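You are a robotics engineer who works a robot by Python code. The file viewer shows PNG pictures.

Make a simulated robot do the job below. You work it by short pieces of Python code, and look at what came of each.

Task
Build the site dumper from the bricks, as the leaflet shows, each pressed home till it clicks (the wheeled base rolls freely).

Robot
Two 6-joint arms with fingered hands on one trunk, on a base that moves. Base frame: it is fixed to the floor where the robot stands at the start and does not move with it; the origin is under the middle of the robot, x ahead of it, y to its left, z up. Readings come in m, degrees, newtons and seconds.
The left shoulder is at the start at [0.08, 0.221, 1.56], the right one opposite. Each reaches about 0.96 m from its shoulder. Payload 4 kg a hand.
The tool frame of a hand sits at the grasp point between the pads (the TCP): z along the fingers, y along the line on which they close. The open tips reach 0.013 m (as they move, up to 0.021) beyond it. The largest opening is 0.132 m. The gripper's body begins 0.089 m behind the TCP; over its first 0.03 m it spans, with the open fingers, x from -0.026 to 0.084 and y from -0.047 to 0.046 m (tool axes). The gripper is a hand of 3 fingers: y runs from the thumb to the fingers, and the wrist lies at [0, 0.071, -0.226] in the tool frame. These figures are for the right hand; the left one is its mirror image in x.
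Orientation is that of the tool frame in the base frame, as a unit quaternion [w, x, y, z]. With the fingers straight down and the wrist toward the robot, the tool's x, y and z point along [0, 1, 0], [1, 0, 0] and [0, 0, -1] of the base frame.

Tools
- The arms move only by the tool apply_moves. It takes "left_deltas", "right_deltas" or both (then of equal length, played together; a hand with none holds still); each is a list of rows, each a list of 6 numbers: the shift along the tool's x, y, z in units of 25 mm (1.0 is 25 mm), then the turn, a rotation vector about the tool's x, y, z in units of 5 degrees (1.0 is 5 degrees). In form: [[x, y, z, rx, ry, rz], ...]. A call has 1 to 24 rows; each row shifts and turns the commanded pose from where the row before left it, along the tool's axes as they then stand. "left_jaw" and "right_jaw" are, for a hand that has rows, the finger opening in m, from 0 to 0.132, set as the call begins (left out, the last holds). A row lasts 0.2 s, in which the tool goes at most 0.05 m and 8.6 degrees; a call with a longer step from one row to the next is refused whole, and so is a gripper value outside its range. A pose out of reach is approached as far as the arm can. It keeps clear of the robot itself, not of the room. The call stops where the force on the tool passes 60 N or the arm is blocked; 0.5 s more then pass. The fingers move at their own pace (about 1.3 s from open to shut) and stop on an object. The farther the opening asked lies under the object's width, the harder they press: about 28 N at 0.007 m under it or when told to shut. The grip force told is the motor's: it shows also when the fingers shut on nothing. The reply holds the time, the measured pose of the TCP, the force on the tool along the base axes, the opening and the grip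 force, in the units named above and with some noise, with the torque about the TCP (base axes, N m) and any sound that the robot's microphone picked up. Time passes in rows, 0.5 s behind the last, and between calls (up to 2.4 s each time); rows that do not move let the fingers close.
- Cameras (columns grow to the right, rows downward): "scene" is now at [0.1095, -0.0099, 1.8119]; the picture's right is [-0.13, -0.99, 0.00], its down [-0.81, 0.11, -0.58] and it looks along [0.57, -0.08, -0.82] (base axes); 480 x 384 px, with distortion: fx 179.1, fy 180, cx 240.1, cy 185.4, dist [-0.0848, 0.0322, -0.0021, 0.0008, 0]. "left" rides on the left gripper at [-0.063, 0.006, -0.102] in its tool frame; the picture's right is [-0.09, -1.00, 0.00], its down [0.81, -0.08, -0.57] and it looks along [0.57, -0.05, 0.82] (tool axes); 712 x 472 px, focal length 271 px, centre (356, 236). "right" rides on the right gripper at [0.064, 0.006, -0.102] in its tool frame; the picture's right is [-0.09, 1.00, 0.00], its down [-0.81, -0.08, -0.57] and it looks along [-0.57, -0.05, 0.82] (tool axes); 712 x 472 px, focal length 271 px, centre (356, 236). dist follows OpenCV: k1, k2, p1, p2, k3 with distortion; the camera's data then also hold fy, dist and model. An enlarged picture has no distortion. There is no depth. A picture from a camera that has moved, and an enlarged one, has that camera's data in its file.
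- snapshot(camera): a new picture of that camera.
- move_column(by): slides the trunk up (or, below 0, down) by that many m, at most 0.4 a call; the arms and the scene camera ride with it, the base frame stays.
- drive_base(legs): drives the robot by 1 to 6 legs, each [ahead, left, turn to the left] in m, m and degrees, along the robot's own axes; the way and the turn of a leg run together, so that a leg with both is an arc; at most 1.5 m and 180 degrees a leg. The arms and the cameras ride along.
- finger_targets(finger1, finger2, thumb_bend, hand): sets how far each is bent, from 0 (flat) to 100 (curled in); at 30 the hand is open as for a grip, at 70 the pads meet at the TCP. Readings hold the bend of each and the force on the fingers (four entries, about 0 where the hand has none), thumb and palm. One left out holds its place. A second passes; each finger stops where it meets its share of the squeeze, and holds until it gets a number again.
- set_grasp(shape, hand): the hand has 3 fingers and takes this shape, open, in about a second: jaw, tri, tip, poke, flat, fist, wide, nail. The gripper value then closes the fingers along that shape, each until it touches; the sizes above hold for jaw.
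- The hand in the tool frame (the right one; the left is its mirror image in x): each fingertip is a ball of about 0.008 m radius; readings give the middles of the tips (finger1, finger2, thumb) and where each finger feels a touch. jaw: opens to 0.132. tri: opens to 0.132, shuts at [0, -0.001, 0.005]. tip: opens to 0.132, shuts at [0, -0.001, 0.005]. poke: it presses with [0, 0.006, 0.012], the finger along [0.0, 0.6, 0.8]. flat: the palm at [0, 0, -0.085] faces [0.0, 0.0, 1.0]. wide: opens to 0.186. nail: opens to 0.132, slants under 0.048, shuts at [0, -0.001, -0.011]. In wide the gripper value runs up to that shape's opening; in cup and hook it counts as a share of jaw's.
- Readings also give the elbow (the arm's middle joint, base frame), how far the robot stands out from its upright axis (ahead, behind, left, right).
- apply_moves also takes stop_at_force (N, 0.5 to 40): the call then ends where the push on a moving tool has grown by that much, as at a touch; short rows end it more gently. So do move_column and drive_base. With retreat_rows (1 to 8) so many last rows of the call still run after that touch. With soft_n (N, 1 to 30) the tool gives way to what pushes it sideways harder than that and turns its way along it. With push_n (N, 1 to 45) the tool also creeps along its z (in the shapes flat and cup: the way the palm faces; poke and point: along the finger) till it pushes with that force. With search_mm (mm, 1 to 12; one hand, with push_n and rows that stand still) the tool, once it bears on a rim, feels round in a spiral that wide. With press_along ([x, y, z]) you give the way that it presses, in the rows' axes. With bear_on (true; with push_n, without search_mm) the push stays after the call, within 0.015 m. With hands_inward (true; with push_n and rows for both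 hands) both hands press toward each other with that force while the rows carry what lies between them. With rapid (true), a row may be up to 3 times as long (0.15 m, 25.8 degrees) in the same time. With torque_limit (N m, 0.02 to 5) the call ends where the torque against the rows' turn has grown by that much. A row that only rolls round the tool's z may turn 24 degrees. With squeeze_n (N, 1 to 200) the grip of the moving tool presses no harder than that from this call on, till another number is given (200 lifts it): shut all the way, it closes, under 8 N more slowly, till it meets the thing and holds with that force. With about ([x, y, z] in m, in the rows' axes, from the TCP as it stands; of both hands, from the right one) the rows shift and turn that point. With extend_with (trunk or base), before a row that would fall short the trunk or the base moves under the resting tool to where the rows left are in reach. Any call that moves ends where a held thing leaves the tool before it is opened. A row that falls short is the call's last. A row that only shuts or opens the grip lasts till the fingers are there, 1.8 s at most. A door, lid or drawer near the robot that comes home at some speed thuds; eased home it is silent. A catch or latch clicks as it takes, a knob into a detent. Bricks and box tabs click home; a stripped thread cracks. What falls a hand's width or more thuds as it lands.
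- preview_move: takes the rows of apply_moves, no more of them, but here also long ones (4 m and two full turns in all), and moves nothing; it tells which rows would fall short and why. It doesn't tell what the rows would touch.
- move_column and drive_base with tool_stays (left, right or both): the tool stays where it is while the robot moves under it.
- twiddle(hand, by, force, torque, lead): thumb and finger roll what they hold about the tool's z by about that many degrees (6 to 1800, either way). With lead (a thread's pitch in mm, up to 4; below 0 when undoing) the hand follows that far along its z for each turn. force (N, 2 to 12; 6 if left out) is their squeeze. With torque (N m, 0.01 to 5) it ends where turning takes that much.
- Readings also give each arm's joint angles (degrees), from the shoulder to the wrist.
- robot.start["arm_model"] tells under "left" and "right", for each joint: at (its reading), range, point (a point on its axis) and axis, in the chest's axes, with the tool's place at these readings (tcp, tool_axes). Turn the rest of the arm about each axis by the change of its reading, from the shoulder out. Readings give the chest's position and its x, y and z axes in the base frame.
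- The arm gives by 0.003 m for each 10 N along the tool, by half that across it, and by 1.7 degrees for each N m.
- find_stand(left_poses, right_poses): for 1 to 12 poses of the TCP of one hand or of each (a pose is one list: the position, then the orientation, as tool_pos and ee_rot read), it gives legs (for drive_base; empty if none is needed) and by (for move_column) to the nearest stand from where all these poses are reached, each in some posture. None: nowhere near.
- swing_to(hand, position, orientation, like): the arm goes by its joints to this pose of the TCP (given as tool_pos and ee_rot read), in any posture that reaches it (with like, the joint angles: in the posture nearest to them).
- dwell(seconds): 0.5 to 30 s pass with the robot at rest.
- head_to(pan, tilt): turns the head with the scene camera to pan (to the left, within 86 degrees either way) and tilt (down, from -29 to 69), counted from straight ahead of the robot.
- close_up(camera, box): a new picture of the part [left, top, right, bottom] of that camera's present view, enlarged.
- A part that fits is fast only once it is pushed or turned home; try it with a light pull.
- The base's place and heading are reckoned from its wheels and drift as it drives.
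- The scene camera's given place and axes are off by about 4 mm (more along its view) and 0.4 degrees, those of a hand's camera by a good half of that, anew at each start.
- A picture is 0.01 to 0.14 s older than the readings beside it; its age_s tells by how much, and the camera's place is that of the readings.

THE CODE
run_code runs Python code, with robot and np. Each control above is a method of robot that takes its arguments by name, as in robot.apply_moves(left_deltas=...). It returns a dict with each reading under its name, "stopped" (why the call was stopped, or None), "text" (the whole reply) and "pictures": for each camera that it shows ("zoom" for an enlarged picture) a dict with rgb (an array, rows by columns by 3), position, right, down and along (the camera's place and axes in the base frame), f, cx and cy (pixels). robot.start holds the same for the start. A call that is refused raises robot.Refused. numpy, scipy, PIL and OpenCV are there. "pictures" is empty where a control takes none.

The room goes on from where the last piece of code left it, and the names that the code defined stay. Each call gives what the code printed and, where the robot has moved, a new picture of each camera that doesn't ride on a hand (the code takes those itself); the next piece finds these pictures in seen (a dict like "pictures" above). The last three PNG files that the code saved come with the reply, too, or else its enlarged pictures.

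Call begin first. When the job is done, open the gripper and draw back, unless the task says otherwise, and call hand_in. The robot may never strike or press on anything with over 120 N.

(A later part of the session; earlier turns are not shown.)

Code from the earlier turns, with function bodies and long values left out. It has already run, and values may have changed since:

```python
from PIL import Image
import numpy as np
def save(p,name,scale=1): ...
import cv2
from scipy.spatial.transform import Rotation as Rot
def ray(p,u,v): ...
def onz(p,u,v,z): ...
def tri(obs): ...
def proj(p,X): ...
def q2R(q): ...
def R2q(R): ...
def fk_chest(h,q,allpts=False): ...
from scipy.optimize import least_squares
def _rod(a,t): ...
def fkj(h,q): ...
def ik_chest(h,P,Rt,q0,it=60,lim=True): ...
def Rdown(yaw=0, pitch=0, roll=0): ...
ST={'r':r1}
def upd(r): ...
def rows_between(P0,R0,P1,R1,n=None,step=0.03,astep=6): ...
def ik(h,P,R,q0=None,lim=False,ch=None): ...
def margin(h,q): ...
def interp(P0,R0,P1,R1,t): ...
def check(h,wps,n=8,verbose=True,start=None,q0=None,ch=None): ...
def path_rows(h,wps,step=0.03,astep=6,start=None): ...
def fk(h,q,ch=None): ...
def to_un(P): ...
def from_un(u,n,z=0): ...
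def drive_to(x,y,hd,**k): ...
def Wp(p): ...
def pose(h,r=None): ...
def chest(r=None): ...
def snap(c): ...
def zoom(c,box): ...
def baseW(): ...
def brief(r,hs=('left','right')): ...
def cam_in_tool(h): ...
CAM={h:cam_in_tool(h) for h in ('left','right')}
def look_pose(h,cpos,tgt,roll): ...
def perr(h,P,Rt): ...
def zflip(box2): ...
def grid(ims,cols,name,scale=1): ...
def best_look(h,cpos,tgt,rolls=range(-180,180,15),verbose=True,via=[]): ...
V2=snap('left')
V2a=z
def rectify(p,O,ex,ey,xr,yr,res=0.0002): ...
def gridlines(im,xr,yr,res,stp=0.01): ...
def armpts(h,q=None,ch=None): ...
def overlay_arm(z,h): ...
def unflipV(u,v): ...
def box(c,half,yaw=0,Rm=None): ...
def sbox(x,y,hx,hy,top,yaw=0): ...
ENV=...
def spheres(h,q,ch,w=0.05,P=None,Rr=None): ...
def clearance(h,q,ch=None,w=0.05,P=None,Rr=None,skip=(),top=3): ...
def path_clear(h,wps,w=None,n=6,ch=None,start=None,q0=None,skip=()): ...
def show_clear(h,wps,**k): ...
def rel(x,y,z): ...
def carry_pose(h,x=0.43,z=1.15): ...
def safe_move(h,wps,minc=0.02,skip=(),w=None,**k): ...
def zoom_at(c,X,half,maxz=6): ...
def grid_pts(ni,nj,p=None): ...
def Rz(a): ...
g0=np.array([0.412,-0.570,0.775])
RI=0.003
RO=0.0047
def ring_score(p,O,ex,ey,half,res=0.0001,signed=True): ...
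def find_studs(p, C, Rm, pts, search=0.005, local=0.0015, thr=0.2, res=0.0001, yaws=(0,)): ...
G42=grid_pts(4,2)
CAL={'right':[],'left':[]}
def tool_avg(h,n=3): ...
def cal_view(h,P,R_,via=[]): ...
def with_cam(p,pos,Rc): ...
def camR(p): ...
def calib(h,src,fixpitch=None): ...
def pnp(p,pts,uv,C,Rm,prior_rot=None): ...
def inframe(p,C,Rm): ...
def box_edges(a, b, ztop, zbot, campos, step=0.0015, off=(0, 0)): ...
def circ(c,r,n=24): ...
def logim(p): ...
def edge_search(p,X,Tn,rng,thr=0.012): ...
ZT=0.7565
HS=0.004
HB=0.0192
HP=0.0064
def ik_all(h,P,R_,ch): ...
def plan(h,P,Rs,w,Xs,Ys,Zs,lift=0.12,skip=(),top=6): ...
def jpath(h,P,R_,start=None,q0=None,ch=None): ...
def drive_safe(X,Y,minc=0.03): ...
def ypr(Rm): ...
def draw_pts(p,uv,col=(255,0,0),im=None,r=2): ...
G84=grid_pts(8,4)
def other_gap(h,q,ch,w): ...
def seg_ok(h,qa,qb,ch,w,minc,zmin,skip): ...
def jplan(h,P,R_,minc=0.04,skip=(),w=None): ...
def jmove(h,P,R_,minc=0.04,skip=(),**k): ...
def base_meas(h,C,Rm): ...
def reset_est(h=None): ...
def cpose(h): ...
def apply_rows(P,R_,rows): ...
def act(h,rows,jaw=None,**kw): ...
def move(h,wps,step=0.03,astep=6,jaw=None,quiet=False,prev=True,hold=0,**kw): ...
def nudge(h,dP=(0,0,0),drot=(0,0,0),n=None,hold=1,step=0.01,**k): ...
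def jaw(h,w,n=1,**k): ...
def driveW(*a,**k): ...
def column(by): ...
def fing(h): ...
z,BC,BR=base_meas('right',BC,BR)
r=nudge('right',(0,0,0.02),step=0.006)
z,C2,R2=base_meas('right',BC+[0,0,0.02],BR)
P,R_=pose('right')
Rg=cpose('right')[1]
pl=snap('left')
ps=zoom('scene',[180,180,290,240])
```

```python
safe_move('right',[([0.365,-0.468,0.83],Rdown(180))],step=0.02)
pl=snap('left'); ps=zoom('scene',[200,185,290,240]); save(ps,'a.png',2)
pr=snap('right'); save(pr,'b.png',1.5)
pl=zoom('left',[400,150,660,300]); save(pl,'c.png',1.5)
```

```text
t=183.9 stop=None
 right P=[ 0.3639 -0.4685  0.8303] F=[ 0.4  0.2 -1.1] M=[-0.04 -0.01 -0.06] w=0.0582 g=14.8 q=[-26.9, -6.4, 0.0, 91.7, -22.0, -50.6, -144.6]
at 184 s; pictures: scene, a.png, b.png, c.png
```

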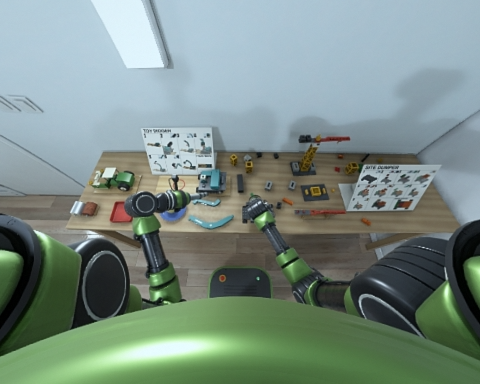

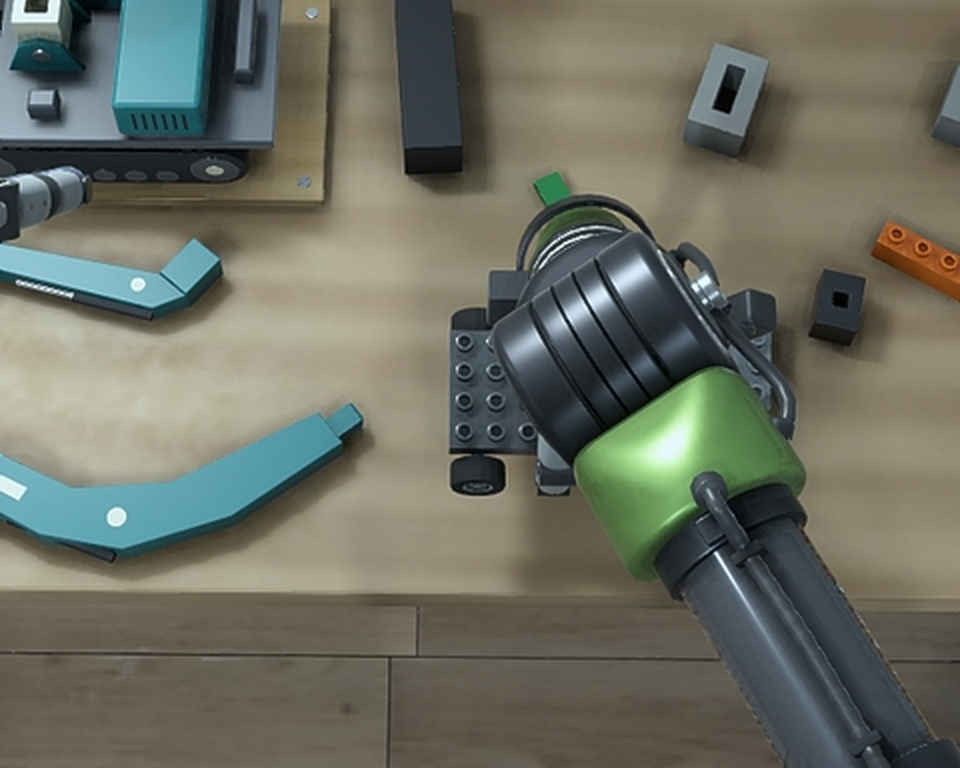

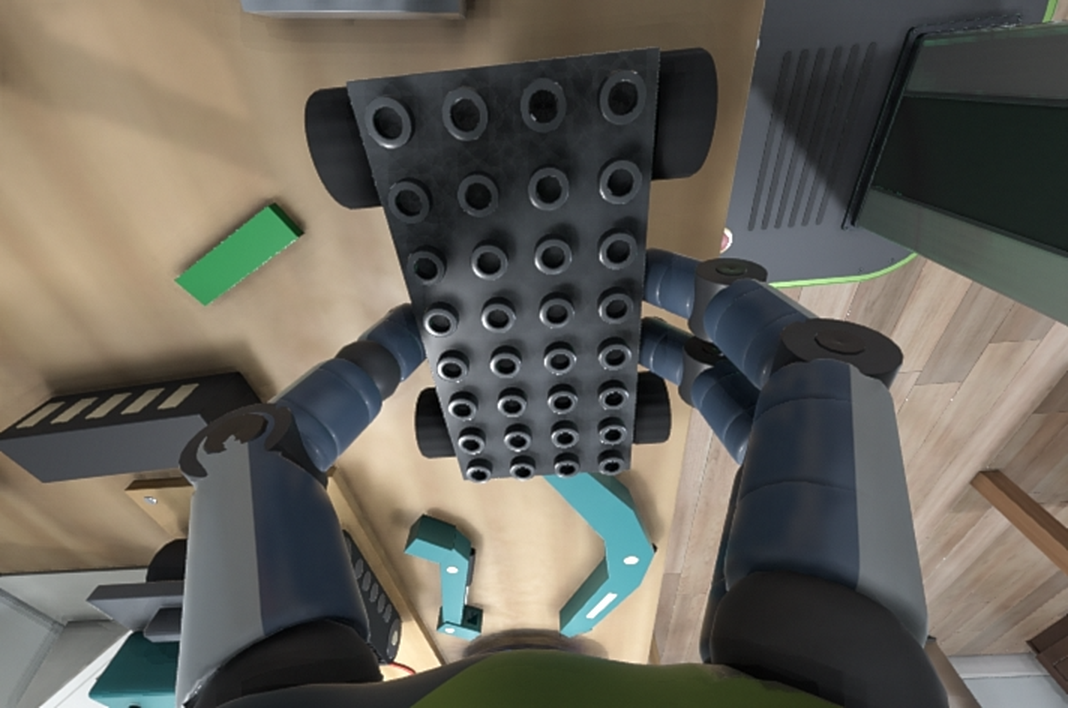

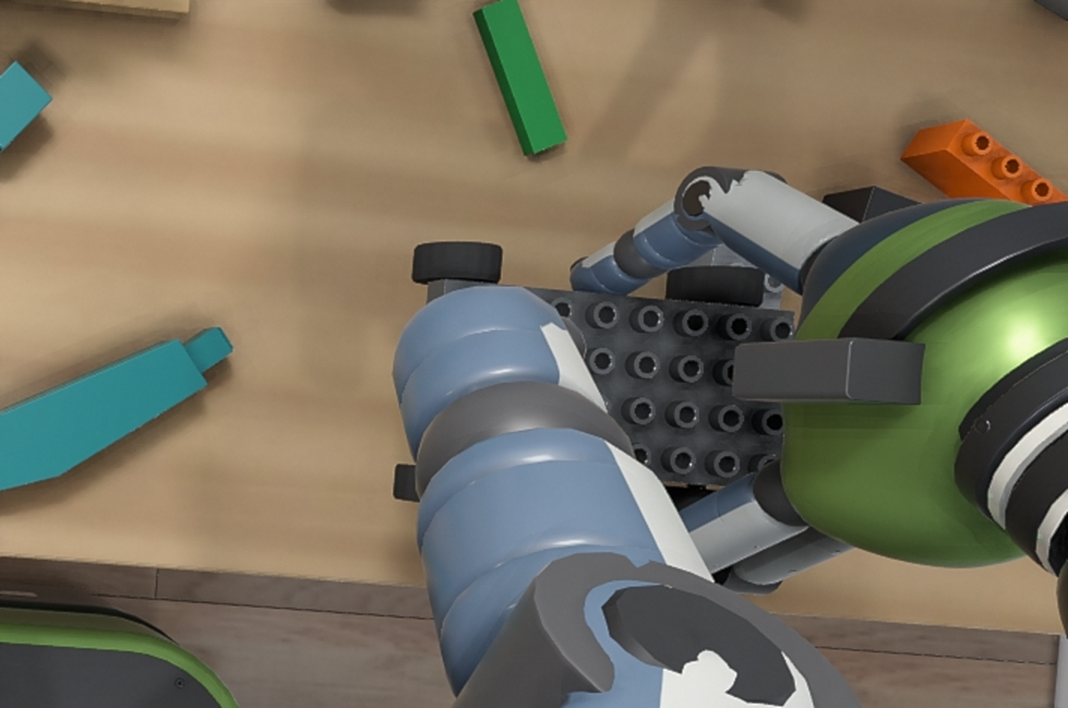

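```python
print('boom tip',onz(pl,230/1.5,340/1.5,0.775),onz(ps,362/2,415/2,0.775),'grey',onz(pr,245/1.5,12/1.5,ZT),onz(pr,465/1.5,18/1.5,ZT))
print('box',tri([(pl,735/1.5,370/1.5),(ps,490/2,295/2)])); P,R_=pose('right'); print(R_.T@(tri([(pl,735/1.5,370/1.5),(ps,490/2,295/2)])[0]-P),R_.T@(tri([(pl,850/1.5,340/1.5),(ps,490/2,272/2)])[0]-P))
ENV['boom']=sbox(0.34,-0.23,0.05,0.135,0.785); ENV['stick']=sbox(0.465,-0.195,0.025,0.088,0.785); ENV['apple']=sbox(0.42,0.03,0.08,0.08,0.84); ENV['digger']=sbox(0.60,-0.22,0.08,0.10,0.89)
_sph=spheres
def spheres(h,q,ch,w=0.05,P=None,Rr=None):
    S_,nm=_sph(h,q,ch,w,P,Rr); P0,R0=fk(h,q,ch); sx=1 if h=='right' else -1
    return np.vstack([S_,np.r_[P0+R0@np.array([-0.045*sx,0,-0.115]),0.02]]),nm+['sidebox']
safe_move('right',[([0.365,-0.458,0.80],Rdown(180))],step=0.01,minc=0.01)
r=move('right',[([0.365,-0.458,0.783],Rdown(180))],step=0.002,stop_at_force=3)
```

```text
boom tip [ 0.3769 -0.3589  0.775 ] [ 0.3732 -0.3631  0.775 ] grey [ 0.4526 -0.5544  0.7565] [ 0.3805 -0.5463  0.7565]
box (array([ 0.3698, -0.4267,  0.9357]), [0.0030732047175896088, 0.0030732047175896005])
[-0.0415 -0.0059 -0.1055] [-0.0409 -0.0092 -0.1324]
t=185.3 stop=None
 right P=[ 0.3657 -0.458   0.8015] F=[-0.6 -0.5 -0.6] M=[ 0.03 -0.   -0.01] w=0.0582 g=14.7 q=[-28.5, -4.5, 0.0, 84.8, -24.9, -46.6, -139.9]
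t=187.7 stop=stopped in row 9 (right hand): the force on the tool changed by as much as was asked; the commanded pose now lies on the row's line, as far along as the tool got
 right P=[ 0.3665 -0.4578  0.7875] F=[ 0.4 -0.3 -0.3] M=[ 0.02  0.03 -0.02] w=0.0582 g=14.5 q=[-28.7, -3.8, 0.0, 81.5, -26.0, -44.4, -138.3]
  >> stopped in row 9 (right hand): the force on the tool changed by as much as was asked; the commanded pose now lies on the row's line, as far along as the tool got
at 188 s; pictures: scene
```

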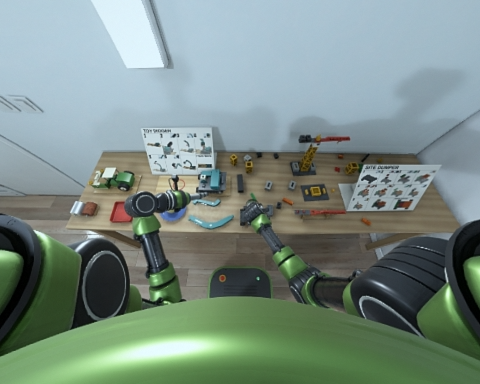

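```python
r=jaw('right',0.085,n=2); 
move('right',[([0.365,-0.458,0.87],Rdown(180))],step=0.015)
z,VC,VR=base_meas('right',np.array([0.366,-0.458,0.7925]),Rz(-90)); print(VC,ypr(VR))
upd(robot.dwell(seconds=3)); z,VC,VR=base_meas('right',VC,VR); print(VC,ypr(VR))
ENV['veh']=sbox(VC[0],VC[1],0.047,0.065,0.795)
# black brick: corners from the earlier close view
cs=[onz(V2a,u/2,v/2,ZT+HB+HS) for u,v in ((411,133),(482,123),(422,206),(493,192))]; print(np.array(cs),np.mean(cs,0))
for h in ('left','right'):
    sy=0.22 if h=='right' else -0.22
    Rs={'%d/%d'%(y,t):Rdown(y,0,t*(1 if y<0 else -1)) for y in (-82,98) for t in (10,15,20)}
    plan(h,[0.824,-0.525,0.774],Rs,0.046,(0.2,0.25),[-0.525+sy+d for d in (-0.15,0,0.15)],(1.4,1.45))
```

```text
t=191.0 stop=None
 right P=[ 0.3622 -0.4563  0.8688] F=[-0.6  0.8 -0.1] M=[-0.01 -0.02  0.01] w=0.0840 g=0.0 q=[-28.8, -7.0, 0.0, 98.6, -21.7, -56.8, -144.7]
[ 0.366  -0.4564  0.7929] [  0.27   0.25 -90.09]
[ 0.366  -0.4565  0.7927] [  0.26   0.27 -90.09]
[[ 0.8336 -0.5193  0.7797]
 [ 0.8359 -0.5353  0.7797]
 [ 0.8168 -0.522   0.7797]
 [ 0.82   -0.5379  0.7797]] [ 0.8266 -0.5286  0.7797]
left ('-82/20', (0.2, -0.895, 1.4), 29, [(0.008, 'cab', 'finger'), (0.011, 'wall', 'tip')], [8.0, 18.0, 0.0, 67.0, -43.0, -71.0, -73.0])
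left ('-82/20', (0.2, -0.895, 1.45), 35, [(0.008, 'cab', 'finger'), (0.011, 'wall', 'tip')], [8.0, 21.0, 0.0, 54.0, -46.0, -64.0, -66.0])
left ('-82/20', (0.2, -0.745, 1.4), 17, [(0.008, 'cab', 'finger'), (0.011, 'wall', 'tip')], [-10.0, 18.0, 0.0, 66.0, -44.0, -83.0, -60.0])
left ('-82/20', (0.2, -0.745, 1.45), 23, [(0.008, 'cab', 'finger'), (0.011, 'wall', 'tip')], [-10.0, 21.0, 0.0, 53.0, -46.0, -76.0, -53.0])
left ('-82/20', (0.25, -0.895, 1.4), 27, [(0.008, 'cab', 'finger'), (0.011, 'wall', 'tip')], [9.0, 9.0, 0.0, 79.0, -42.0, -73.0, -76.0])
left ('-82/20', (0.25, -0.895, 1.45), 33, [(0.008, 'cab', 'finger'), (0.011, 'wall', 'tip')], [9.0, 11.0, 0.0, 67.0, -44.0, -66.0, -69.0])
right ('98/15', (0.2, -0.45500000000000007, 1.4), 16, [(0.002, 'wall', 'sidebox'), (0.003, 'cab', 'finger')], [-24.0, 25.0, 0.0, 57.0, -43.0, -83.0, -63.0])
right ('98/15', (0.2, -0.45500000000000007, 1.45), 22, [(0.002, 'wall', 'sidebox'), (0.003, 'cab', 'finger')], [-24.0, 29.0, 0.0, 41.0, -44.0, -75.0, -55.0])
right ('98/15', (0.2, -0.30500000000000005, 1.4), 24, [(0.002, 'wall', 'sidebox'), (0.003, 'cab', 'finger')], [-7.0, 17.0, 0.0, 69.0, -41.0, -75.0, -78.0])
right ('98/15', (0.2, -0.30500000000000005, 1.45), 31, [(0.002, 'wall', 'sidebox'), (0.003, 'cab', 'finger')], [-7.0, 20.0, 0.0, 56.0, -44.0, -68.0, -71.0])
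right ('98/15', (0.2, -0.15500000000000005, 1.4), 35, [(0.002, 'wall', 'sidebox'), (0.003, 'cab', 'finger')], [10.0, 18.0, 0.0, 68.0, -38.0, -64.0, -92.0])
right ('98/15', (0.2, -0.15500000000000005, 1.45), 37, [(0.002, 'wall', 'sidebox'), (0.003, 'cab', 'finger')], [10.0, 20.0, 0.0, 55.0, -41.0, -56.0, -85.0])
at 194 s; pictures: scene, 298_zoom.png, 301_zoom.png
```

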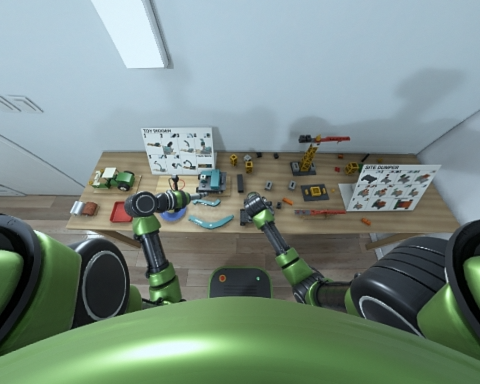

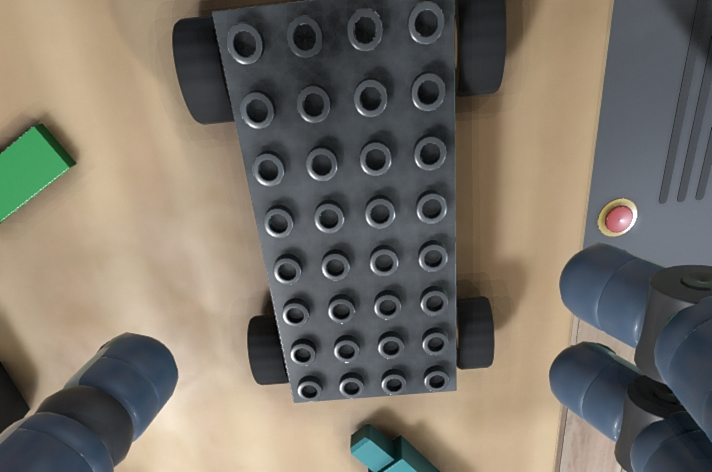

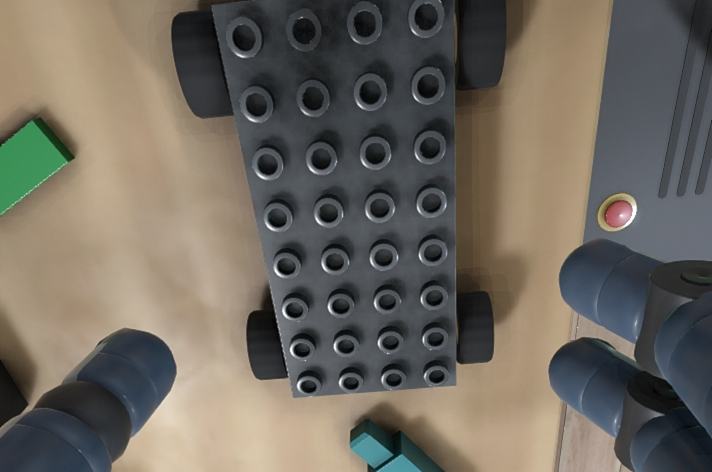

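```python
jmove('right',*carry_pose('right',z=1.09))
CL=[]
for P,R_ in [([0.366,-0.456,0.88],Rdown(90)),([0.366,-0.456,0.86],Rdown(0)),([0.366,-0.456,0.86],Rdown(-90)),([0.366,-0.456,0.86],Rdown(-90,0,25)),([0.366,-0.456,0.86],Rdown(-150,0,0)),([0.366,-0.456,0.86],Rdown(-90,20,0))]:
    jmove('left',np.array(P),R_,quiet=True,hold=3)
    z=zoom_at('left',VC,0.075); idx,uv,ss=find_studs(z,VC,VR,G84,search=0.006); C,Rm,e=pnp(z,G84[idx],uv,VC,VR); print(len(idx),C,ypr(Rm),round(e,3)); CL.append((z,C,Rm))
```

```text
t=206.4 stop=None
 right P=[ 0.3459 -0.6205  1.0905] F=[ 0.2  1.  -0.7] M=[ 0.03 -0.   -0.01] w=0.0840 g=0.2 q=[18.0, -18.6, 0.0, 139.5, 49.0, -97.5, 76.2]
32 [ 0.3675 -0.4568  0.7962] [  0.06   0.15 -90.27] 0.025
Traceback (most recent call last):
  File "code48", line 5, in <module>
    jmove('left',np.array(P),R_,quiet=True,hold=3)
    ~~~~~^^^^^^^^^^^^^^^^^^^^^^^^^^^^^^^^^^^^^^^^^
  File "code39", line 37, in jmove
    wps,n,mc=jplan(h,P,R_,minc,skip); return move(h,wps,**k)
             ~~~~~^^^^^^^^^^^^^^^^^^
  File "code39", line 17, in jplan
    if qb is None or margin(h,qb)<1: raise RuntimeError('goal unreachable %s'%qb)
                                     ^^^^^^^^^^^^^^^^^^^^^^^^^^^^^^^^^^^^^^^^^^^^
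RuntimeError: goal unreachable [ -31.964    24.9008    0.       55.8685   22.0909 -114.6322   35.1246]
at 210 s; pictures: scene, 312_zoom.png
```

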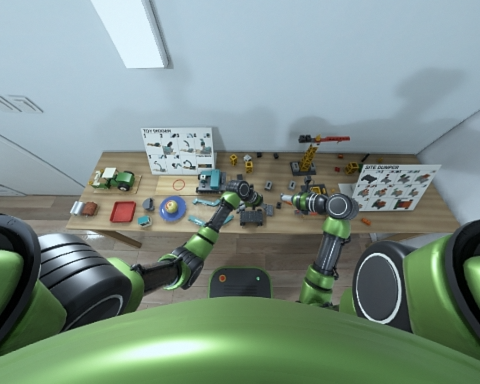

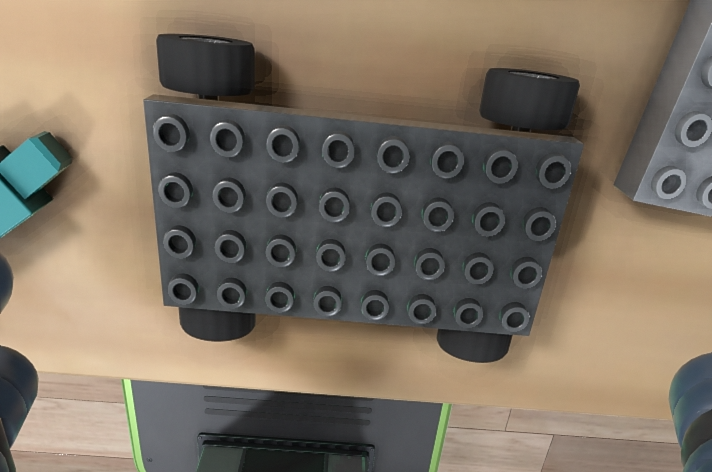

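```python
column(0.04)
for P,R_ in [([0.366,-0.456,0.85],Rdown(0)),([0.366,-0.456,0.86],Rdown(-90)),([0.366,-0.456,0.86],Rdown(-90,0,25)),([0.366,-0.456,0.86],Rdown(-150,0,0)),([0.366,-0.456,0.86],Rdown(-90,20,0)),([0.366,-0.456,0.86],Rdown(-90,-20,0)),([0.366,-0.456,0.86],Rdown(-90,0,-12))]:
  try:
    jmove('left',np.array(P),R_,quiet=True,hold=3)
    z=zoom_at('left',VC,0.075); idx,uv,ss=find_studs(z,VC,VR,G84,search=0.006); C,Rm,e=pnp(z,G84[idx],uv,VC,VR); print(len(idx),C,ypr(Rm),round(e,3)); CL.append((z,C,Rm))
  except RuntimeError as ex: print(ex)
def solve_off(CLs):
    A=np.vstack([np.c_[camR(z),-np.eye(3)] for z,C,Rm in CLs]); b=np.concatenate([-C for z,C,Rm in CLs])
    x=np.linalg.lstsq(A,b,rcond=None)[0]; print('cam offset mm',x[:3]*1000,'point',x[3:],'res',((A@x-b)*1000).reshape(-1,3).round(1).tolist()); return x[:3]
OFF={'left':solve_off(CL)}
CR=[(z,)+pnp(z,G42[idx],uv,g0,Rz(-5))[:2] for z,idx,uv,T in CAL['right']]
OFF['right']=solve_off(CR)
print({h:CAM[h][1]@OFF[h]*1000 for h in OFF})
```

```text
chest [-0.082  -0.4     1.5406] None
25 [ 0.3666 -0.4601  0.797 ] [  0.11   0.11 -90.16] 0.271
no route
no route
no route
21 [ 0.3639 -0.4591  0.7971] [  0.14   0.09 -90.2 ] 0.127
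goal unreachable None
no route
cam offset mm [0.9672 1.6015 1.1695] point [ 0.3656 -0.4581  0.7966] res [[0.0, 0.2, -0.4], [-0.2, -0.2, 0.4], [0.2, 0.0, 0.1]]
cam offset mm [ 0.7913  0.9819 -2.2717] point [ 0.4093 -0.567   0.7821] res [[0.1, -0.0, -0.5], [-0.3, -1.0, 0.4], [0.5, 0.1, 0.7], [-0.6, 0.6, 0.3], [0.1, 0.0, -0.4], [-0.2, 0.4, 0.4], [-0.1, 0.4, 0.2], [1.1, -0.1, 0.1], [-0.3, -0.0, -0.2], [-0.3, -0.6, -0.3], [0.1, 0.1, -0.8]]
{'left': array([ 1.8846, -1.1468,  0.0343]), 'right': array([ 0.4248,  0.8312, -2.4246])}
at 221 s; pictures: scene, 318_zoom.png, 322_zoom.png
```

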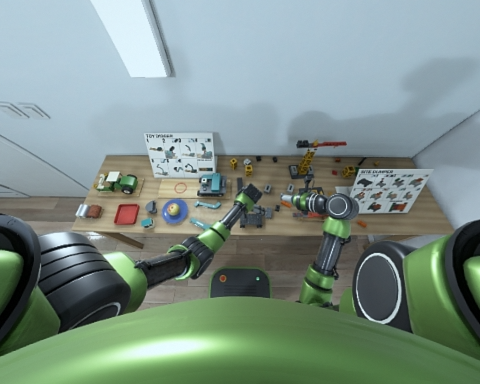

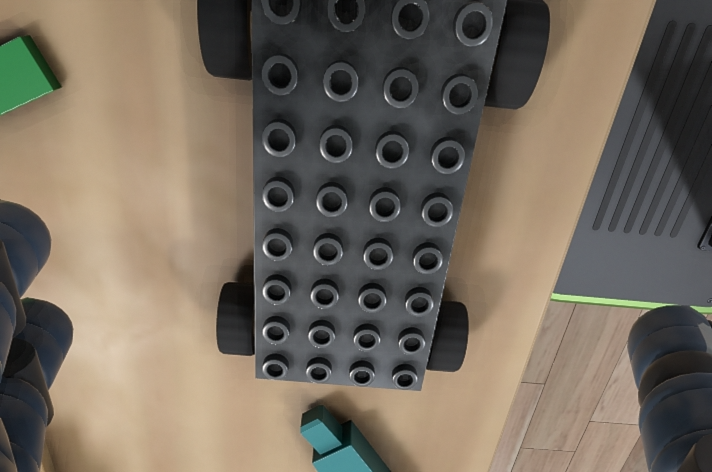

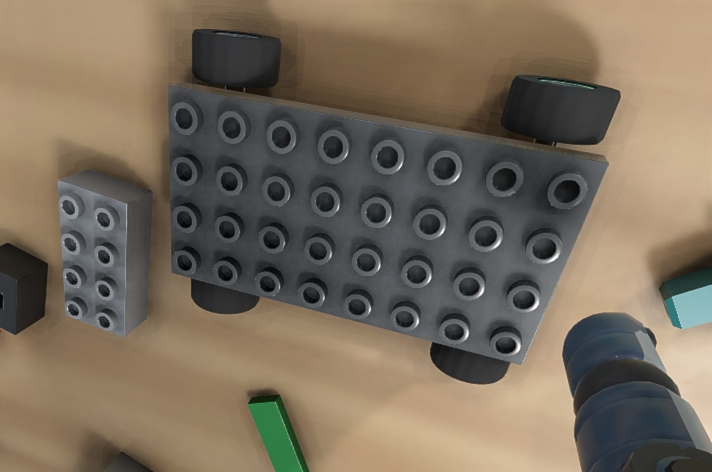

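```python
ZT=0.7595
ENV['table']=box([0.57,-0.5,ZT-0.05],[0.295,1.2,0.05])
def fixcam(p,c):
    if c in OFF: p['position']=p['position']+camR(p)@OFF[c]
    return p
def snap(c): return fixcam(Wp(robot.snapshot(camera=c)['pictures'][c]),c)
def zoom(c,box): return fixcam(Wp(robot.close_up(camera=c,box=[float(b) for b in box])['pictures']['zoom']),c)
CAMT={'right':(np.array([0.064,0.006,-0.102])+CAM['right'][1]@OFF['right'],CAM['right'][1]),'left':(np.array([-0.063,0.006,-0.102])+CAM['left'][1]@OFF['left'],CAM['left'][1])}
def tool_of(p,h):
    Rt=camR(p)@CAMT[h][1].T; u_,_,vt=np.linalg.svd(Rt); Rt=u_@vt
    return p['position']-Rt@CAMT[h][0],Rt
PARTS=dict(black=(2,2,HB),red=(2,2,HP),green=(2,4,HB),grey=(2,4,HB),plate=(4,4,HP),o14=(1,4,HB),o12=(1,2,HB),o13a=(3,1,HB),o13b=(3,1,HB),tile=(1,4,HP),win=(1,4,2*HB),round=(1,1,HB),base=(8,4,0.0096))
def finger_mask(p,h,X):
    # True where the point X is hidden behind a finger of hand h (rough capsules)
    P,R_=tool_of(p,h); r=ST['r']; w=r[h+'_grip_width']; o=p['position']; d=X-o; L_=np.linalg.norm(d,axis=1); d=d/L_[:,None]; hid=np.zeros(len(X),bool)
    for tp in r[h+'_fingertips']:
        tp=np.array(tp); sg=np.sign(tp[1]); kn=0.046+(w-0.016)*0.33
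        for t in np.linspace(0,1,10):
            c=P+R_@(tp+(np.array([tp[0],sg*kn,-0.038])-tp)*t); s_=d@(c-o); dist=np.linalg.norm(c-o-d*s_[:,None],axis=1)
            hid|=(dist<0.0088+0.003*t)&(s_<L_+0.004)
    return hid
def fit_part(p,name,C,Rm,search=0.005,yaws=(0,),flat=None,h=None,edges=True,thr=0.35,verbose=False):
    """pose of a part; origin = middle of the plane of its stud tops. flat: weight that keeps it level."""
    ni,nj,H=PARTS[name]; pts=grid_pts(ni,nj); C=np.array(C,float); idx=np.zeros(0,int);uv=np.zeros((0,2))
    def solve(C,Rm,idx,uv,E,wz=0):
        d=(C-p['position'])@p['along']; k=d/p['f']*1000
        def res(x):
            Rn=Rot.from_rotvec(x[3:]).as_matrix()@Rm; Cn=C+x[:3]; r=[x[:3]*1000*0.003,np.degrees(x[3:])*0.003]
            if len(idx): r.append(((proj(p,pts[idx]@Rn.T+Cn)-uv)*k).ravel()*3)
            if E is not None: r.append(np.sum((proj(p,E[0]@Rn.T+Cn)-E[1])*E[2],1)*k*0.5)
            if flat: r.append(np.degrees(Rn[:2,2])*flat)
            if wz: r.append([x[2]*1000*wz])
            return np.concatenate(r)
        s_=least_squares(res,np.zeros(6),x_scale=[1e-3]*3+[1e-2]*3,loss='cauchy',f_scale=0.3 if E is None else 0.1)
        return C+s_.x[:3],Rot.from_rotvec(s_.x[3:]).as_matrix()@Rm
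    if name!='tile':
        for k,(se,ya) in enumerate(((search,yaws),(0.0015,(0,)))):
            idx,uv,ss=find_studs(p,C,Rm,pts,search=se,yaws=ya,thr=thr,local=0.002 if k==0 else 0.001)
            if len(idx)==0: break
            if k==0 or min(ni,nj)==1:   # planar pre-alignment
                o=p['position']; Q=[]
                for u,v in uv:
                    o,d=ray(p,u,v); Q.append(Rm.T@(o+d*((C-o)@Rm[:,2])/(d@Rm[:,2])-C))
                Q=np.array(Q)[:,:2];M=pts[idx][:,:2]; a=0
                if len(idx)>1:
                    A=(M-M.mean(0));B=(Q-Q.mean(0)); a=np.degrees(np.arctan2((A[:,0]*B[:,1]-A[:,1]*B[:,0]).sum(),(A*B).sum()))
                t=Q.mean(0)-(Rz(a)[:2,:2]@M.mean(0)); C=C+Rm@np.r_[t,0]; Rm=Rm@Rz(a)
            if len(idx)>=3 and min(ni,nj)>1: C,Rm=solve(C,Rm,idx,uv,None)
    E=None
    if edges:
        kk=p['f']/((C-p['position'])@p['along'])/1000
        for rg in ((3,2,1.2,0.6,0.35) if name=='tile' else (1.0,0.6,0.35)):
            X,Tn,tag=box_edges(ni*0.008-0.0002,nj*0.008-0.0002,-HS,-HS-H,Rm.T@(p['position']-C),step=0.001)
            Xw=X@Rm.T+C; q,n,ok=edge_search(p,Xw,Tn@Rm.T,max(2,rg*kk))
            if h: ok&=~finger_mask(p,h,Xw)
            if name!='tile':   # edges hidden behind the studs
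                cp=Rm.T@(p['position']-C)
                for zz in (0,-HS/2):
                    Y=X+(cp-X)*((zz-X[:,2])/(cp[2]-X[:,2]))[:,None]
                    ok&=np.linalg.norm(Y[:,None,:2]-pts[None,:,:2],axis=2).min(1)>RO+0.0004
            E=(X[ok],q[ok],n[ok]); C,Rm=solve(C,Rm,idx,uv,E)
    k=((C-p['position'])@p['along'])/p['f']*1000
    es=float(np.abs(proj(p,pts[idx]@Rm.T+C)-uv).mean()*k) if len(idx) else -1
    ee=float(np.median(np.abs(np.sum((proj(p,E[0]@Rm.T+C)-E[1])*E[2],1)))*k) if E is not None and len(E[0]) else -1
    return C,Rm,dict(n=len(idx),es=round(es,3),ee=round(ee,3))
def draw_part(p,name,C,Rm,im=None,col=(0,255,255),studs=True,edges=True,sc=2):
    ni,nj,H=PARTS[name]
    if im is None: im=cv2.resize(p['rgb'],None,fx=sc,fy=sc,interpolation=cv2.INTER_CUBIC)
    X=[]
    if edges: X.append(box_edges(ni*0.008-0.0002,nj*0.008-0.0002,-HS,-HS-H,Rm.T@(p['position']-C),step=0.001)[0])
    if studs and name!='tile': X+=[circ(c,RI,14)[0] for c in grid_pts(ni,nj)]
    return draw_pts(p,(proj(p,np.vstack(X)@Rm.T+C)+0.5)*sc-0.5,col,im,r=1.1)
def out(im,name='a.png'): Image.fromarray(im).save(name)
PARK={'right':Rdown(-90,0,70),'left':Rdown(90,0,-70)}
def park_pose(h):
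    c,_=chest(); return np.array([c[0]+0.50,c[1]+(0.21 if h=='left' else -0.21),c[2]-0.22]),PARK[h]
for h in PARK: print(ik_all(h,*park_pose(h),chest()))
jmove('right',*park_pose('right'))
jmove('left',*carry_pose('left',z=1.13))
```

```text
[ 15.6167 -10.6508   0.     149.4123  55.2147 -81.7332  69.0805]
[ 15.6798 -10.7639   0.     149.4067  55.266  -81.6374  69.0333]
Traceback (most recent call last):
  File "code50", line 79, in <module>
    jmove('right',*park_pose('right'))
    ~~~~~^^^^^^^^^^^^^^^^^^^^^^^^^^^^^
  File "code39", line 37, in jmove
    wps,n,mc=jplan(h,P,R_,minc,skip); return move(h,wps,**k)
             ~~~~~^^^^^^^^^^^^^^^^^^
  File "code39", line 17, in jplan
    if qb is None or margin(h,qb)<1: raise RuntimeError('goal unreachable %s'%qb)
                                     ^^^^^^^^^^^^^^^^^^^^^^^^^^^^^^^^^^^^^^^^^^^^
RuntimeError: goal unreachable [ 15.6167 -10.6508   0.     149.4123  55.2147 -81.7332  69.0805]
at 221 s; pictures: none, as the robot has not moved
```

```python
QPARK=np.array([14,0,0,142,55,-85,69.])
def park_pose(h): return fk(h,QPARK)
print(park_pose('right'),chest()[0])
jmove('left',*carry_pose('left',z=1.13))
jmove('right',*park_pose('right'))
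column(-0.07)
drive_safe(0.18,-0.85); brief(ST['r'])
print(clearance('right',ST['r']['right_joint angles']),clearance('left',ST['r']['left_joint angles']))
```

```text
(array([ 0.4722, -0.6094,  1.3345]), array([[ 0.3269,  0.0551,  0.9435],
       [ 0.0603, -0.9976,  0.0373],
       [ 0.9431,  0.0447, -0.3295]])) [-0.0811 -0.4     1.5402]
t=229.1 stop=None
 left P=[ 0.3474 -0.1768  1.1296] F=[ 0.  -1.3 -0.6] M=[ 0.    0.01 -0.01] w=0.1306 g=0.0 q=[17.7, -18.1, 0.0, 138.9, 48.7, -97.5, 76.5]
t=232.8 stop=None
 right P=[ 0.4705 -0.6095  1.3339] F=[ 0.5 -0.3 -0.2] M=[-0.   -0.01  0.  ] w=0.0840 g=0.1 q=[14.6, -1.0, 0.0, 142.9, 55.5, -84.7, 68.9]
chest [-0.0816 -0.3983  1.4714] None
base [0.7746, -0.4146, 49.2] un [0.8581 0.1864] None
baseW [ 0.1863 -0.8586 -0.4   ]
t=237.4 stop=None
 left P=[ 0.6188 -0.6423  1.0602] F=[-0.1  0.  -0.2] M=[-0.01  0.02 -0.03] w=0.1306 g=0.1 q=[17.6, -18.2, 0.0, 139.0, 48.6, -97.5, 76.5]
 right P=[ 0.7383 -1.0748  1.2637] F=[ 0.4 -0.   1. ] M=[ 0.01 -0.02  0.  ] w=0.0840 g=0.1 q=[14.6, -1.0, 0.0, 142.9, 55.5, -84.7, 68.8]
[(0.109, 'wall', 'tip'), (0.165, 'leaflet', 'elbow'), (0.189, 'gus1', 'elbow')] [(0.091, 'jib', 'tip'), (0.131, 'tower', 'finger'), (0.224, 'wall', 'tip')]
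at 237 s; pictures: scene
```

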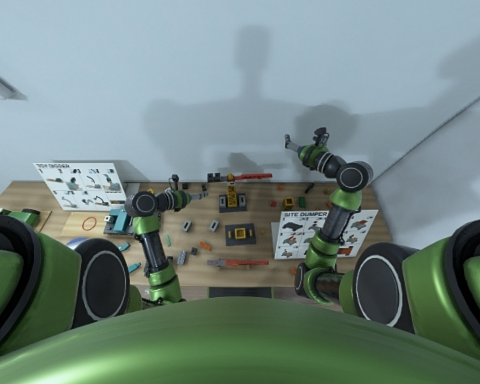

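```python
jmove('left',np.array([0.78,-0.53,0.88]),Rdown(-82,0,20),jaw=0.046,hold=3)
k0=np.array([0.824,-0.527,ZT+HB+HS])
z=zoom_at('left',k0,0.035); C,Rm,info=fit_part(z,'black',k0,Rz(8),search=0.009,flat=0.3,h='left'); print(C,ypr(Rm),info)
out(draw_part(z,'black',C,Rm)); KC,KR=C,Rm
pa=snap('left'); save(pa,'b.png',2)
```

```text
t=245.8 stop=None
 left P=[ 0.7813 -0.5298  0.8795] F=[ 0.5 -0.4 -0.2] M=[0.02 0.01 0.01] w=0.0452 g=0.0 q=[4.2, 9.8, 0.0, 83.9, -42.3, -80.3, -75.9]
[ 0.824  -0.5234  0.7811] [-0.08 -0.46  9.42] {'n': 4, 'es': 0.173, 'ee': 0.024}
at 246 s; pictures: scene, a.png, b.png
```

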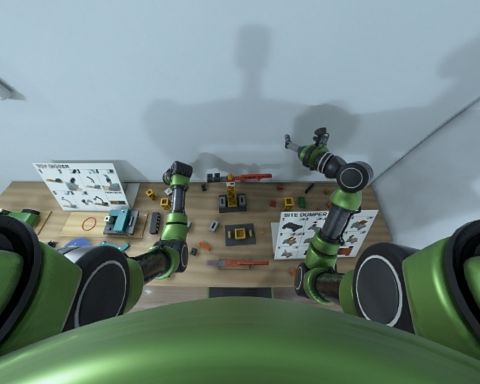

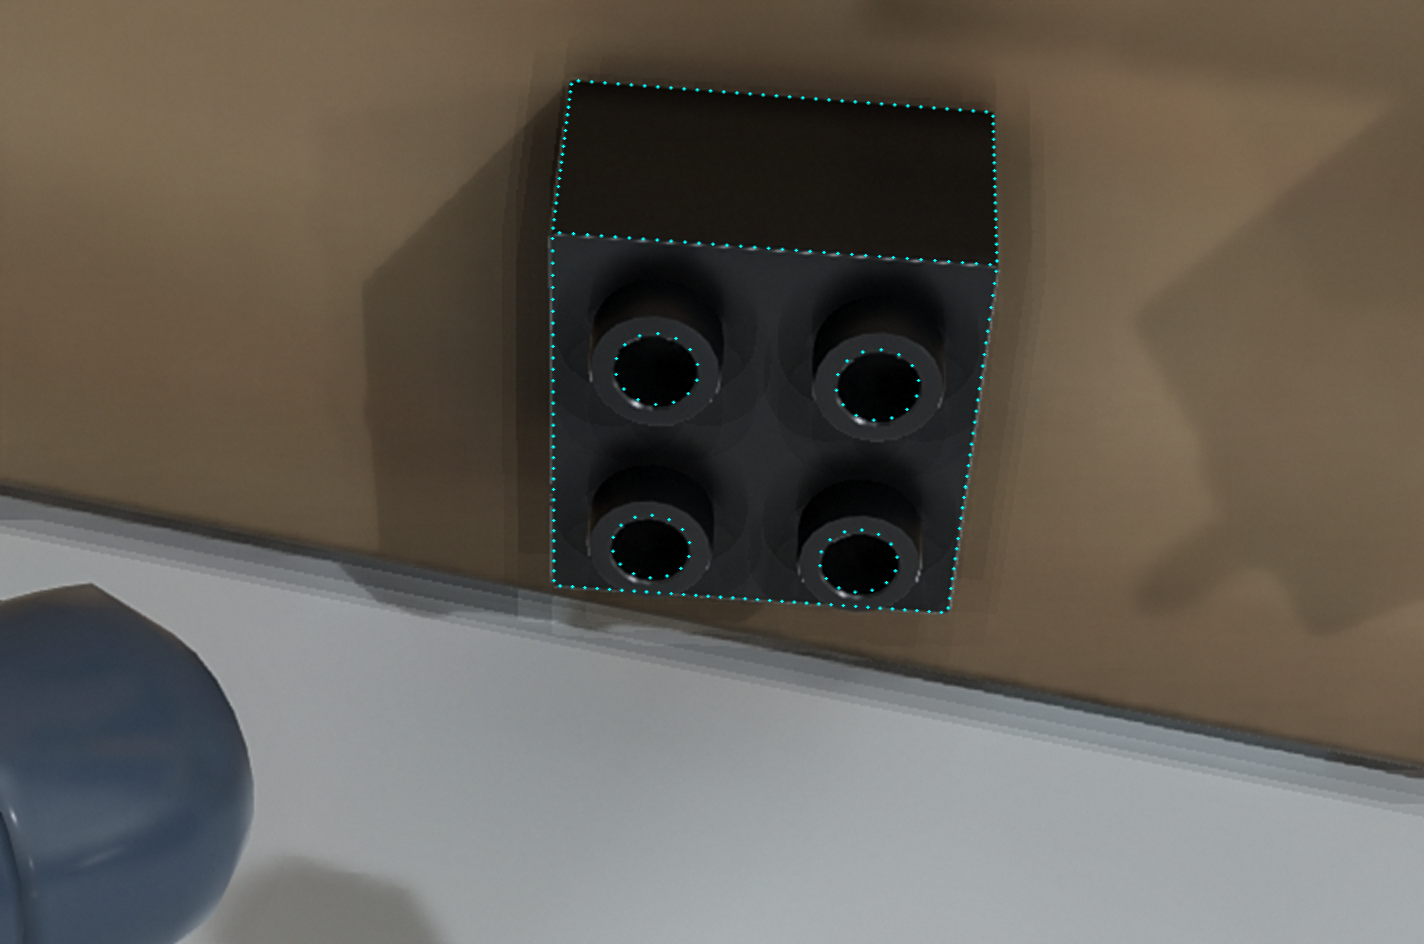

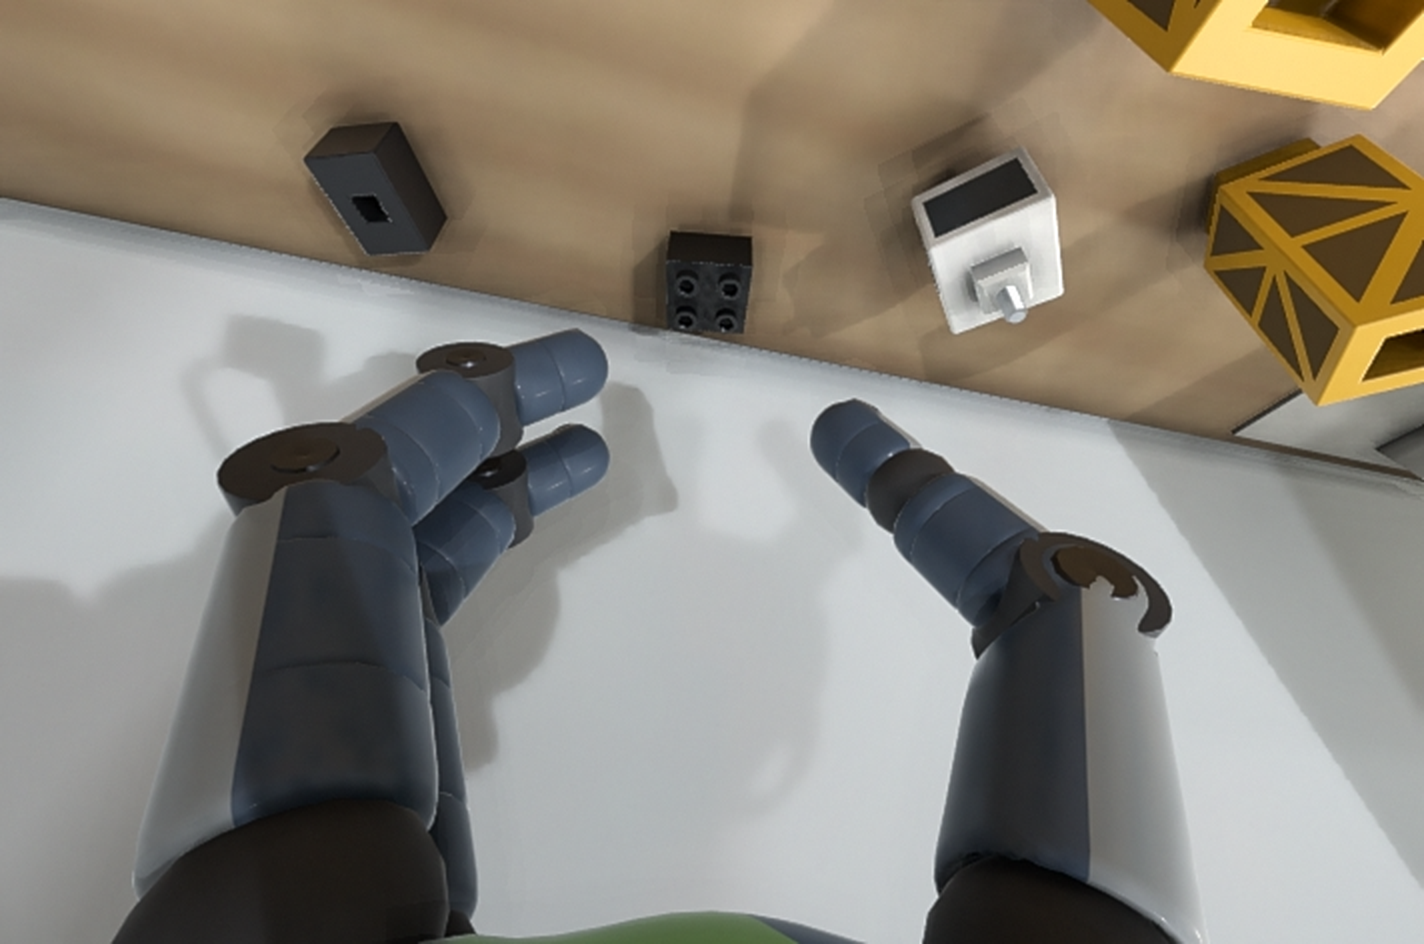

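```python
def dimfit(z,name,C,Rm,x0=(0.0002,0.004,0.0192),h=None):
    ni,nj,H=PARTS[name]; pts=grid_pts(ni,nj); idx,uv,ss=find_studs(z,C,Rm,pts,search=0.002); y=np.r_[np.zeros(6),x0]; k=((C-z['position'])@z['along'])/z['f']*1000
    for it in range(2):
        Rn=Rot.from_rotvec(y[3:6]).as_matrix()@Rm;Cn=C+y[:3]
        X,Tn,tag=box_edges(ni*.008-y[6],nj*.008-y[6],-y[7],-y[7]-y[8],Rn.T@(z['position']-Cn),step=0.001); q,n,ok=edge_search(z,X@Rn.T+Cn,Tn@Rn.T,4)
        if h: ok&=~finger_mask(z,h,X@Rn.T+Cn)
        Xn=np.c_[X[:,0]/(ni*.008-y[6]),X[:,1]/(nj*.008-y[6]),(X[:,2]+y[7])/-y[8]]
        def res(y):
            Rn=Rot.from_rotvec(y[3:6]).as_matrix()@Rm;Cn=C+y[:3]; X=np.c_[Xn[:,0]*(ni*.008-y[6]),Xn[:,1]*(nj*.008-y[6]),-y[7]-Xn[:,2]*y[8]]
            return np.r_[(proj(z,pts[idx]@Rn.T+Cn)-uv).ravel()*k*3,np.sum((proj(z,X@Rn.T+Cn)-q)*n,1)[ok]*k*.5]
        s_=least_squares(res,y,x_scale=[1e-3]*3+[1e-2]*3+[1e-3]*3,loss='cauchy',f_scale=0.1);y=s_.x
    print('gap,HS,H',y[6:]*1000,C+y[:3],ypr(Rot.from_rotvec(y[3:6]).as_matrix()@Rm),np.median(np.abs(s_.fun)))
dimfit(z,'black',KC,KR)
for k in (0,4,5,9,10):
    zz,C,Rm=CR[k]; dimfit(zz,'grey',C,Rm@Rz(90))
for u,v in ((932,238),(1053,197),(1062,293),(955,333)): print(onz(pa,u/2,v/2,0.80))
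print('pin',tri([(pa,1017/2,312/2),(V2,445/2,214/2)]),'back edge',onz(pa,400/2,280/2,ZT),onz(pa,1100/2,415/2,ZT))
```

```text
gap,HS,H [ 0.3338  4.379  18.8855] [ 0.8228 -0.5236  0.783 ] [-0.3  -0.34  9.36] 0.01166669138742286
gap,HS,H [ 0.1957  4.1115 18.7308] [ 0.4089 -0.5661  0.7791] [-0.02  0.43 84.53] 0.024580666390973952
gap,HS,H [ 0.0604  4.9181 19.2   ] [ 0.41   -0.5661  0.7794] [ 0.21  0.5  84.49] 0.010788684576567101
gap,HS,H [ 0.4265  3.5596 17.6808] [ 0.4084 -0.5662  0.7804] [ 0.   -0.32 84.46] 0.031215682330141045
gap,HS,H [ 0.2025  4.0585 18.9041] [ 0.4095 -0.5684  0.7795] [-0.13  0.54 84.44] 0.019073020675235954
gap,HS,H [ 0.2405  4.1443 19.5178] [ 0.4099 -0.5669  0.7786] [-0.14  0.27 84.44] 0.013862452893595197
[ 0.7683 -0.4658  0.8   ]
[ 0.749 -0.44   0.8  ]
[ 0.7754 -0.4143  0.8   ]
[ 0.7989 -0.438   0.8   ]
pin (array([ 0.7663, -0.4515,  0.8349]), [0.002048708725611318, 0.002048708725611123]) back edge [ 0.8602 -0.6489  0.7595] [ 0.8575 -0.3044  0.7595]
at 246 s; pictures: none, as the robot has not moved
```

```python
HS=0.0042
def spheres(h,q,ch,w=0.05,P=None,Rr=None):
    S_,nm=_sph(h,q,ch,w,P,Rr); P0,R0=fk(h,q,ch); sx=1 if h=='right' else -1
    return np.vstack([S_,np.r_[P0+R0@np.array([-0.032*sx,0,-0.108]),0.014],np.r_[P0+R0@np.array([-0.032*sx,0,-0.13]),0.014]]),nm+['sidebox']*2
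ENV['cab']=sbox(0.77,-0.443,0.02,0.018,0.812,42); ENV['pin']=sbox(0.767,-0.448,0.005,0.005,0.84)
KC=np.array([0.823,-0.5236,ZT+HB+HS])
Rg=Rdown(9.4-90,0,15); Pg=np.array([KC[0],KC[1],ZT+0.0135])-Rg[:,2]*0.005
show_clear('left',[(Pg+[-0.005,0,0.06],Rg),(Pg,Rg)])
move('left',[(Pg+[-0.01,0,0.08],Rg),(Pg+[0,0,0.035],Rg)],step=0.015,hold=3,stop_at_force=4)
z=zoom_at('left',KC,0.04); C,Rm,info=fit_part(z,'black',KC,KR,flat=0.3,h='left'); print(C,ypr(Rm),info); Pt,Rt=tool_of(z,'left'); print('rel',(C-Pt)*1000,'want',(KC-Pg-[0,0,0.035])*1000)
save(snap('left'),'b.png',1.5)
```

```text
((0.018, 'wall', 'tip'), 35, 0, [5.0, 21.0, 0.0, 62.0, -43.0, -77.0, -72.0])
   ((0.013, 'cab', 'finger'), 40, 0, [5.0, 27.0, 0.0, 42.0, -46.0, -67.0, -61.0])
t=249.9 stop=None
 left P=[ 0.8238 -0.5236  0.8143] F=[0.8 0.6 0.3] M=[-0.   -0.01 -0.01] w=0.0452 g=0.0 q=[4.7, 22.8, 0.0, 55.6, -43.4, -73.0, -68.2]
[ 0.8221 -0.5241  0.784 ] [-0.16 -0.38  9.41] {'n': 4, 'es': 0.102, 'ee': 0.024}
rel [ -0.3157  -0.4854 -31.066 ] want [  1.2767   0.2114 -29.9296]
at 250 s; pictures: scene, b.png
```

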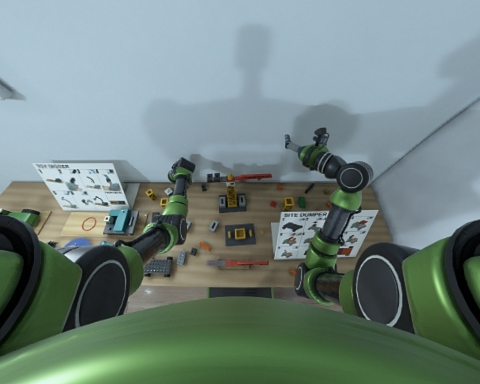

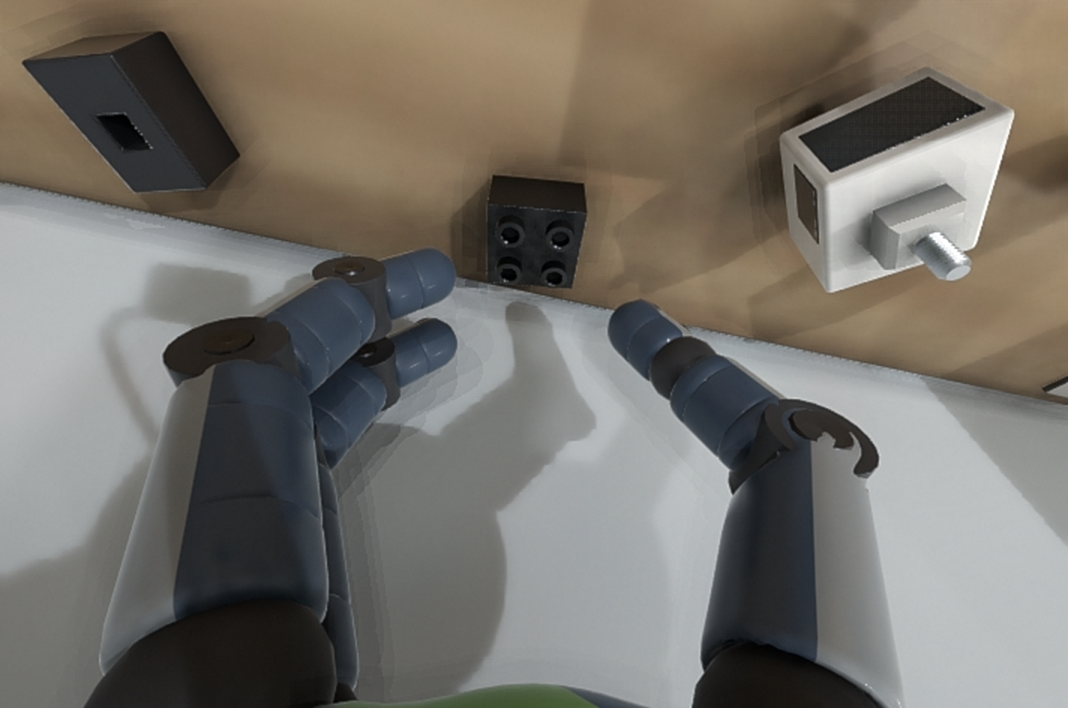

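```python
r=nudge('left',(-0.0014,-0.0006,-0.036),step=0.004,stop_at_force=3); brief(r,('left',))
z=zoom_at('left',KC,0.04); C,Rm,info=fit_part(z,'black',KC,KR,flat=0.3,h='left'); Pt,Rt=tool_of(z,'left'); print('rel',(C-Pt)*1000,'want',(KC-Pg)*1000,info)
p1=snap('left')
r=jaw('left',0.0,n=2,squeeze_n=12); brief(r,('left',)); fing('left')
r=nudge('left',(-0.004,0,0.025),step=0.006); brief(r,('left',))
p2=snap('left'); grid([Image.fromarray(p1['rgb']),Image.fromarray(p2['rgb'])],2,'a.png',1.2)
```

```text
t=252.4 stop=None
 left P=[ 0.8221 -0.5242  0.7778] F=[-0.1  0.2  1. ] M=[-0.03 -0.03  0.03] w=0.0452 g=0.0 q=[4.7, 25.5, 0.0, 44.8, -45.4, -67.3, -62.2]
rel [2.0307 0.0785 4.8776] want [1.2767 0.2114 5.0704] {'n': 4, 'es': 0.152, 'ee': 0.034}
t=253.9 stop=None
 left P=[ 0.8217 -0.5242  0.7774] F=[0.1 1.1 0.5] M=[0.   0.   0.04] w=0.0295 g=12.4 q=[4.7, 25.5, 0.0, 44.8, -45.4, -67.3, -62.2]
   tips [[-0.0113, 0.0223, 0.0047], [0.0118, 0.0217, 0.0045], [-0.0006, -0.0214, 0.0033]] ff [5.2, 5.6, 0.1, 0.0, 10.8, 0.0] {'left_touch': [[-0.0116, 0.0169, 0.0051], [0.0107, 0.0172, 0.005], [0.0, -0.015, 0.0031]]}
t=255.4 stop=None
 left P=[ 0.8177 -0.5262  0.8029] F=[-0.   0.4  0.2] M=[-0.01 -0.01 -0.01] w=0.0294 g=11.7 q=[4.6, 22.3, 0.0, 54.3, -43.8, -71.9, -66.9]
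at 255 s; pictures: scene, a.png
```

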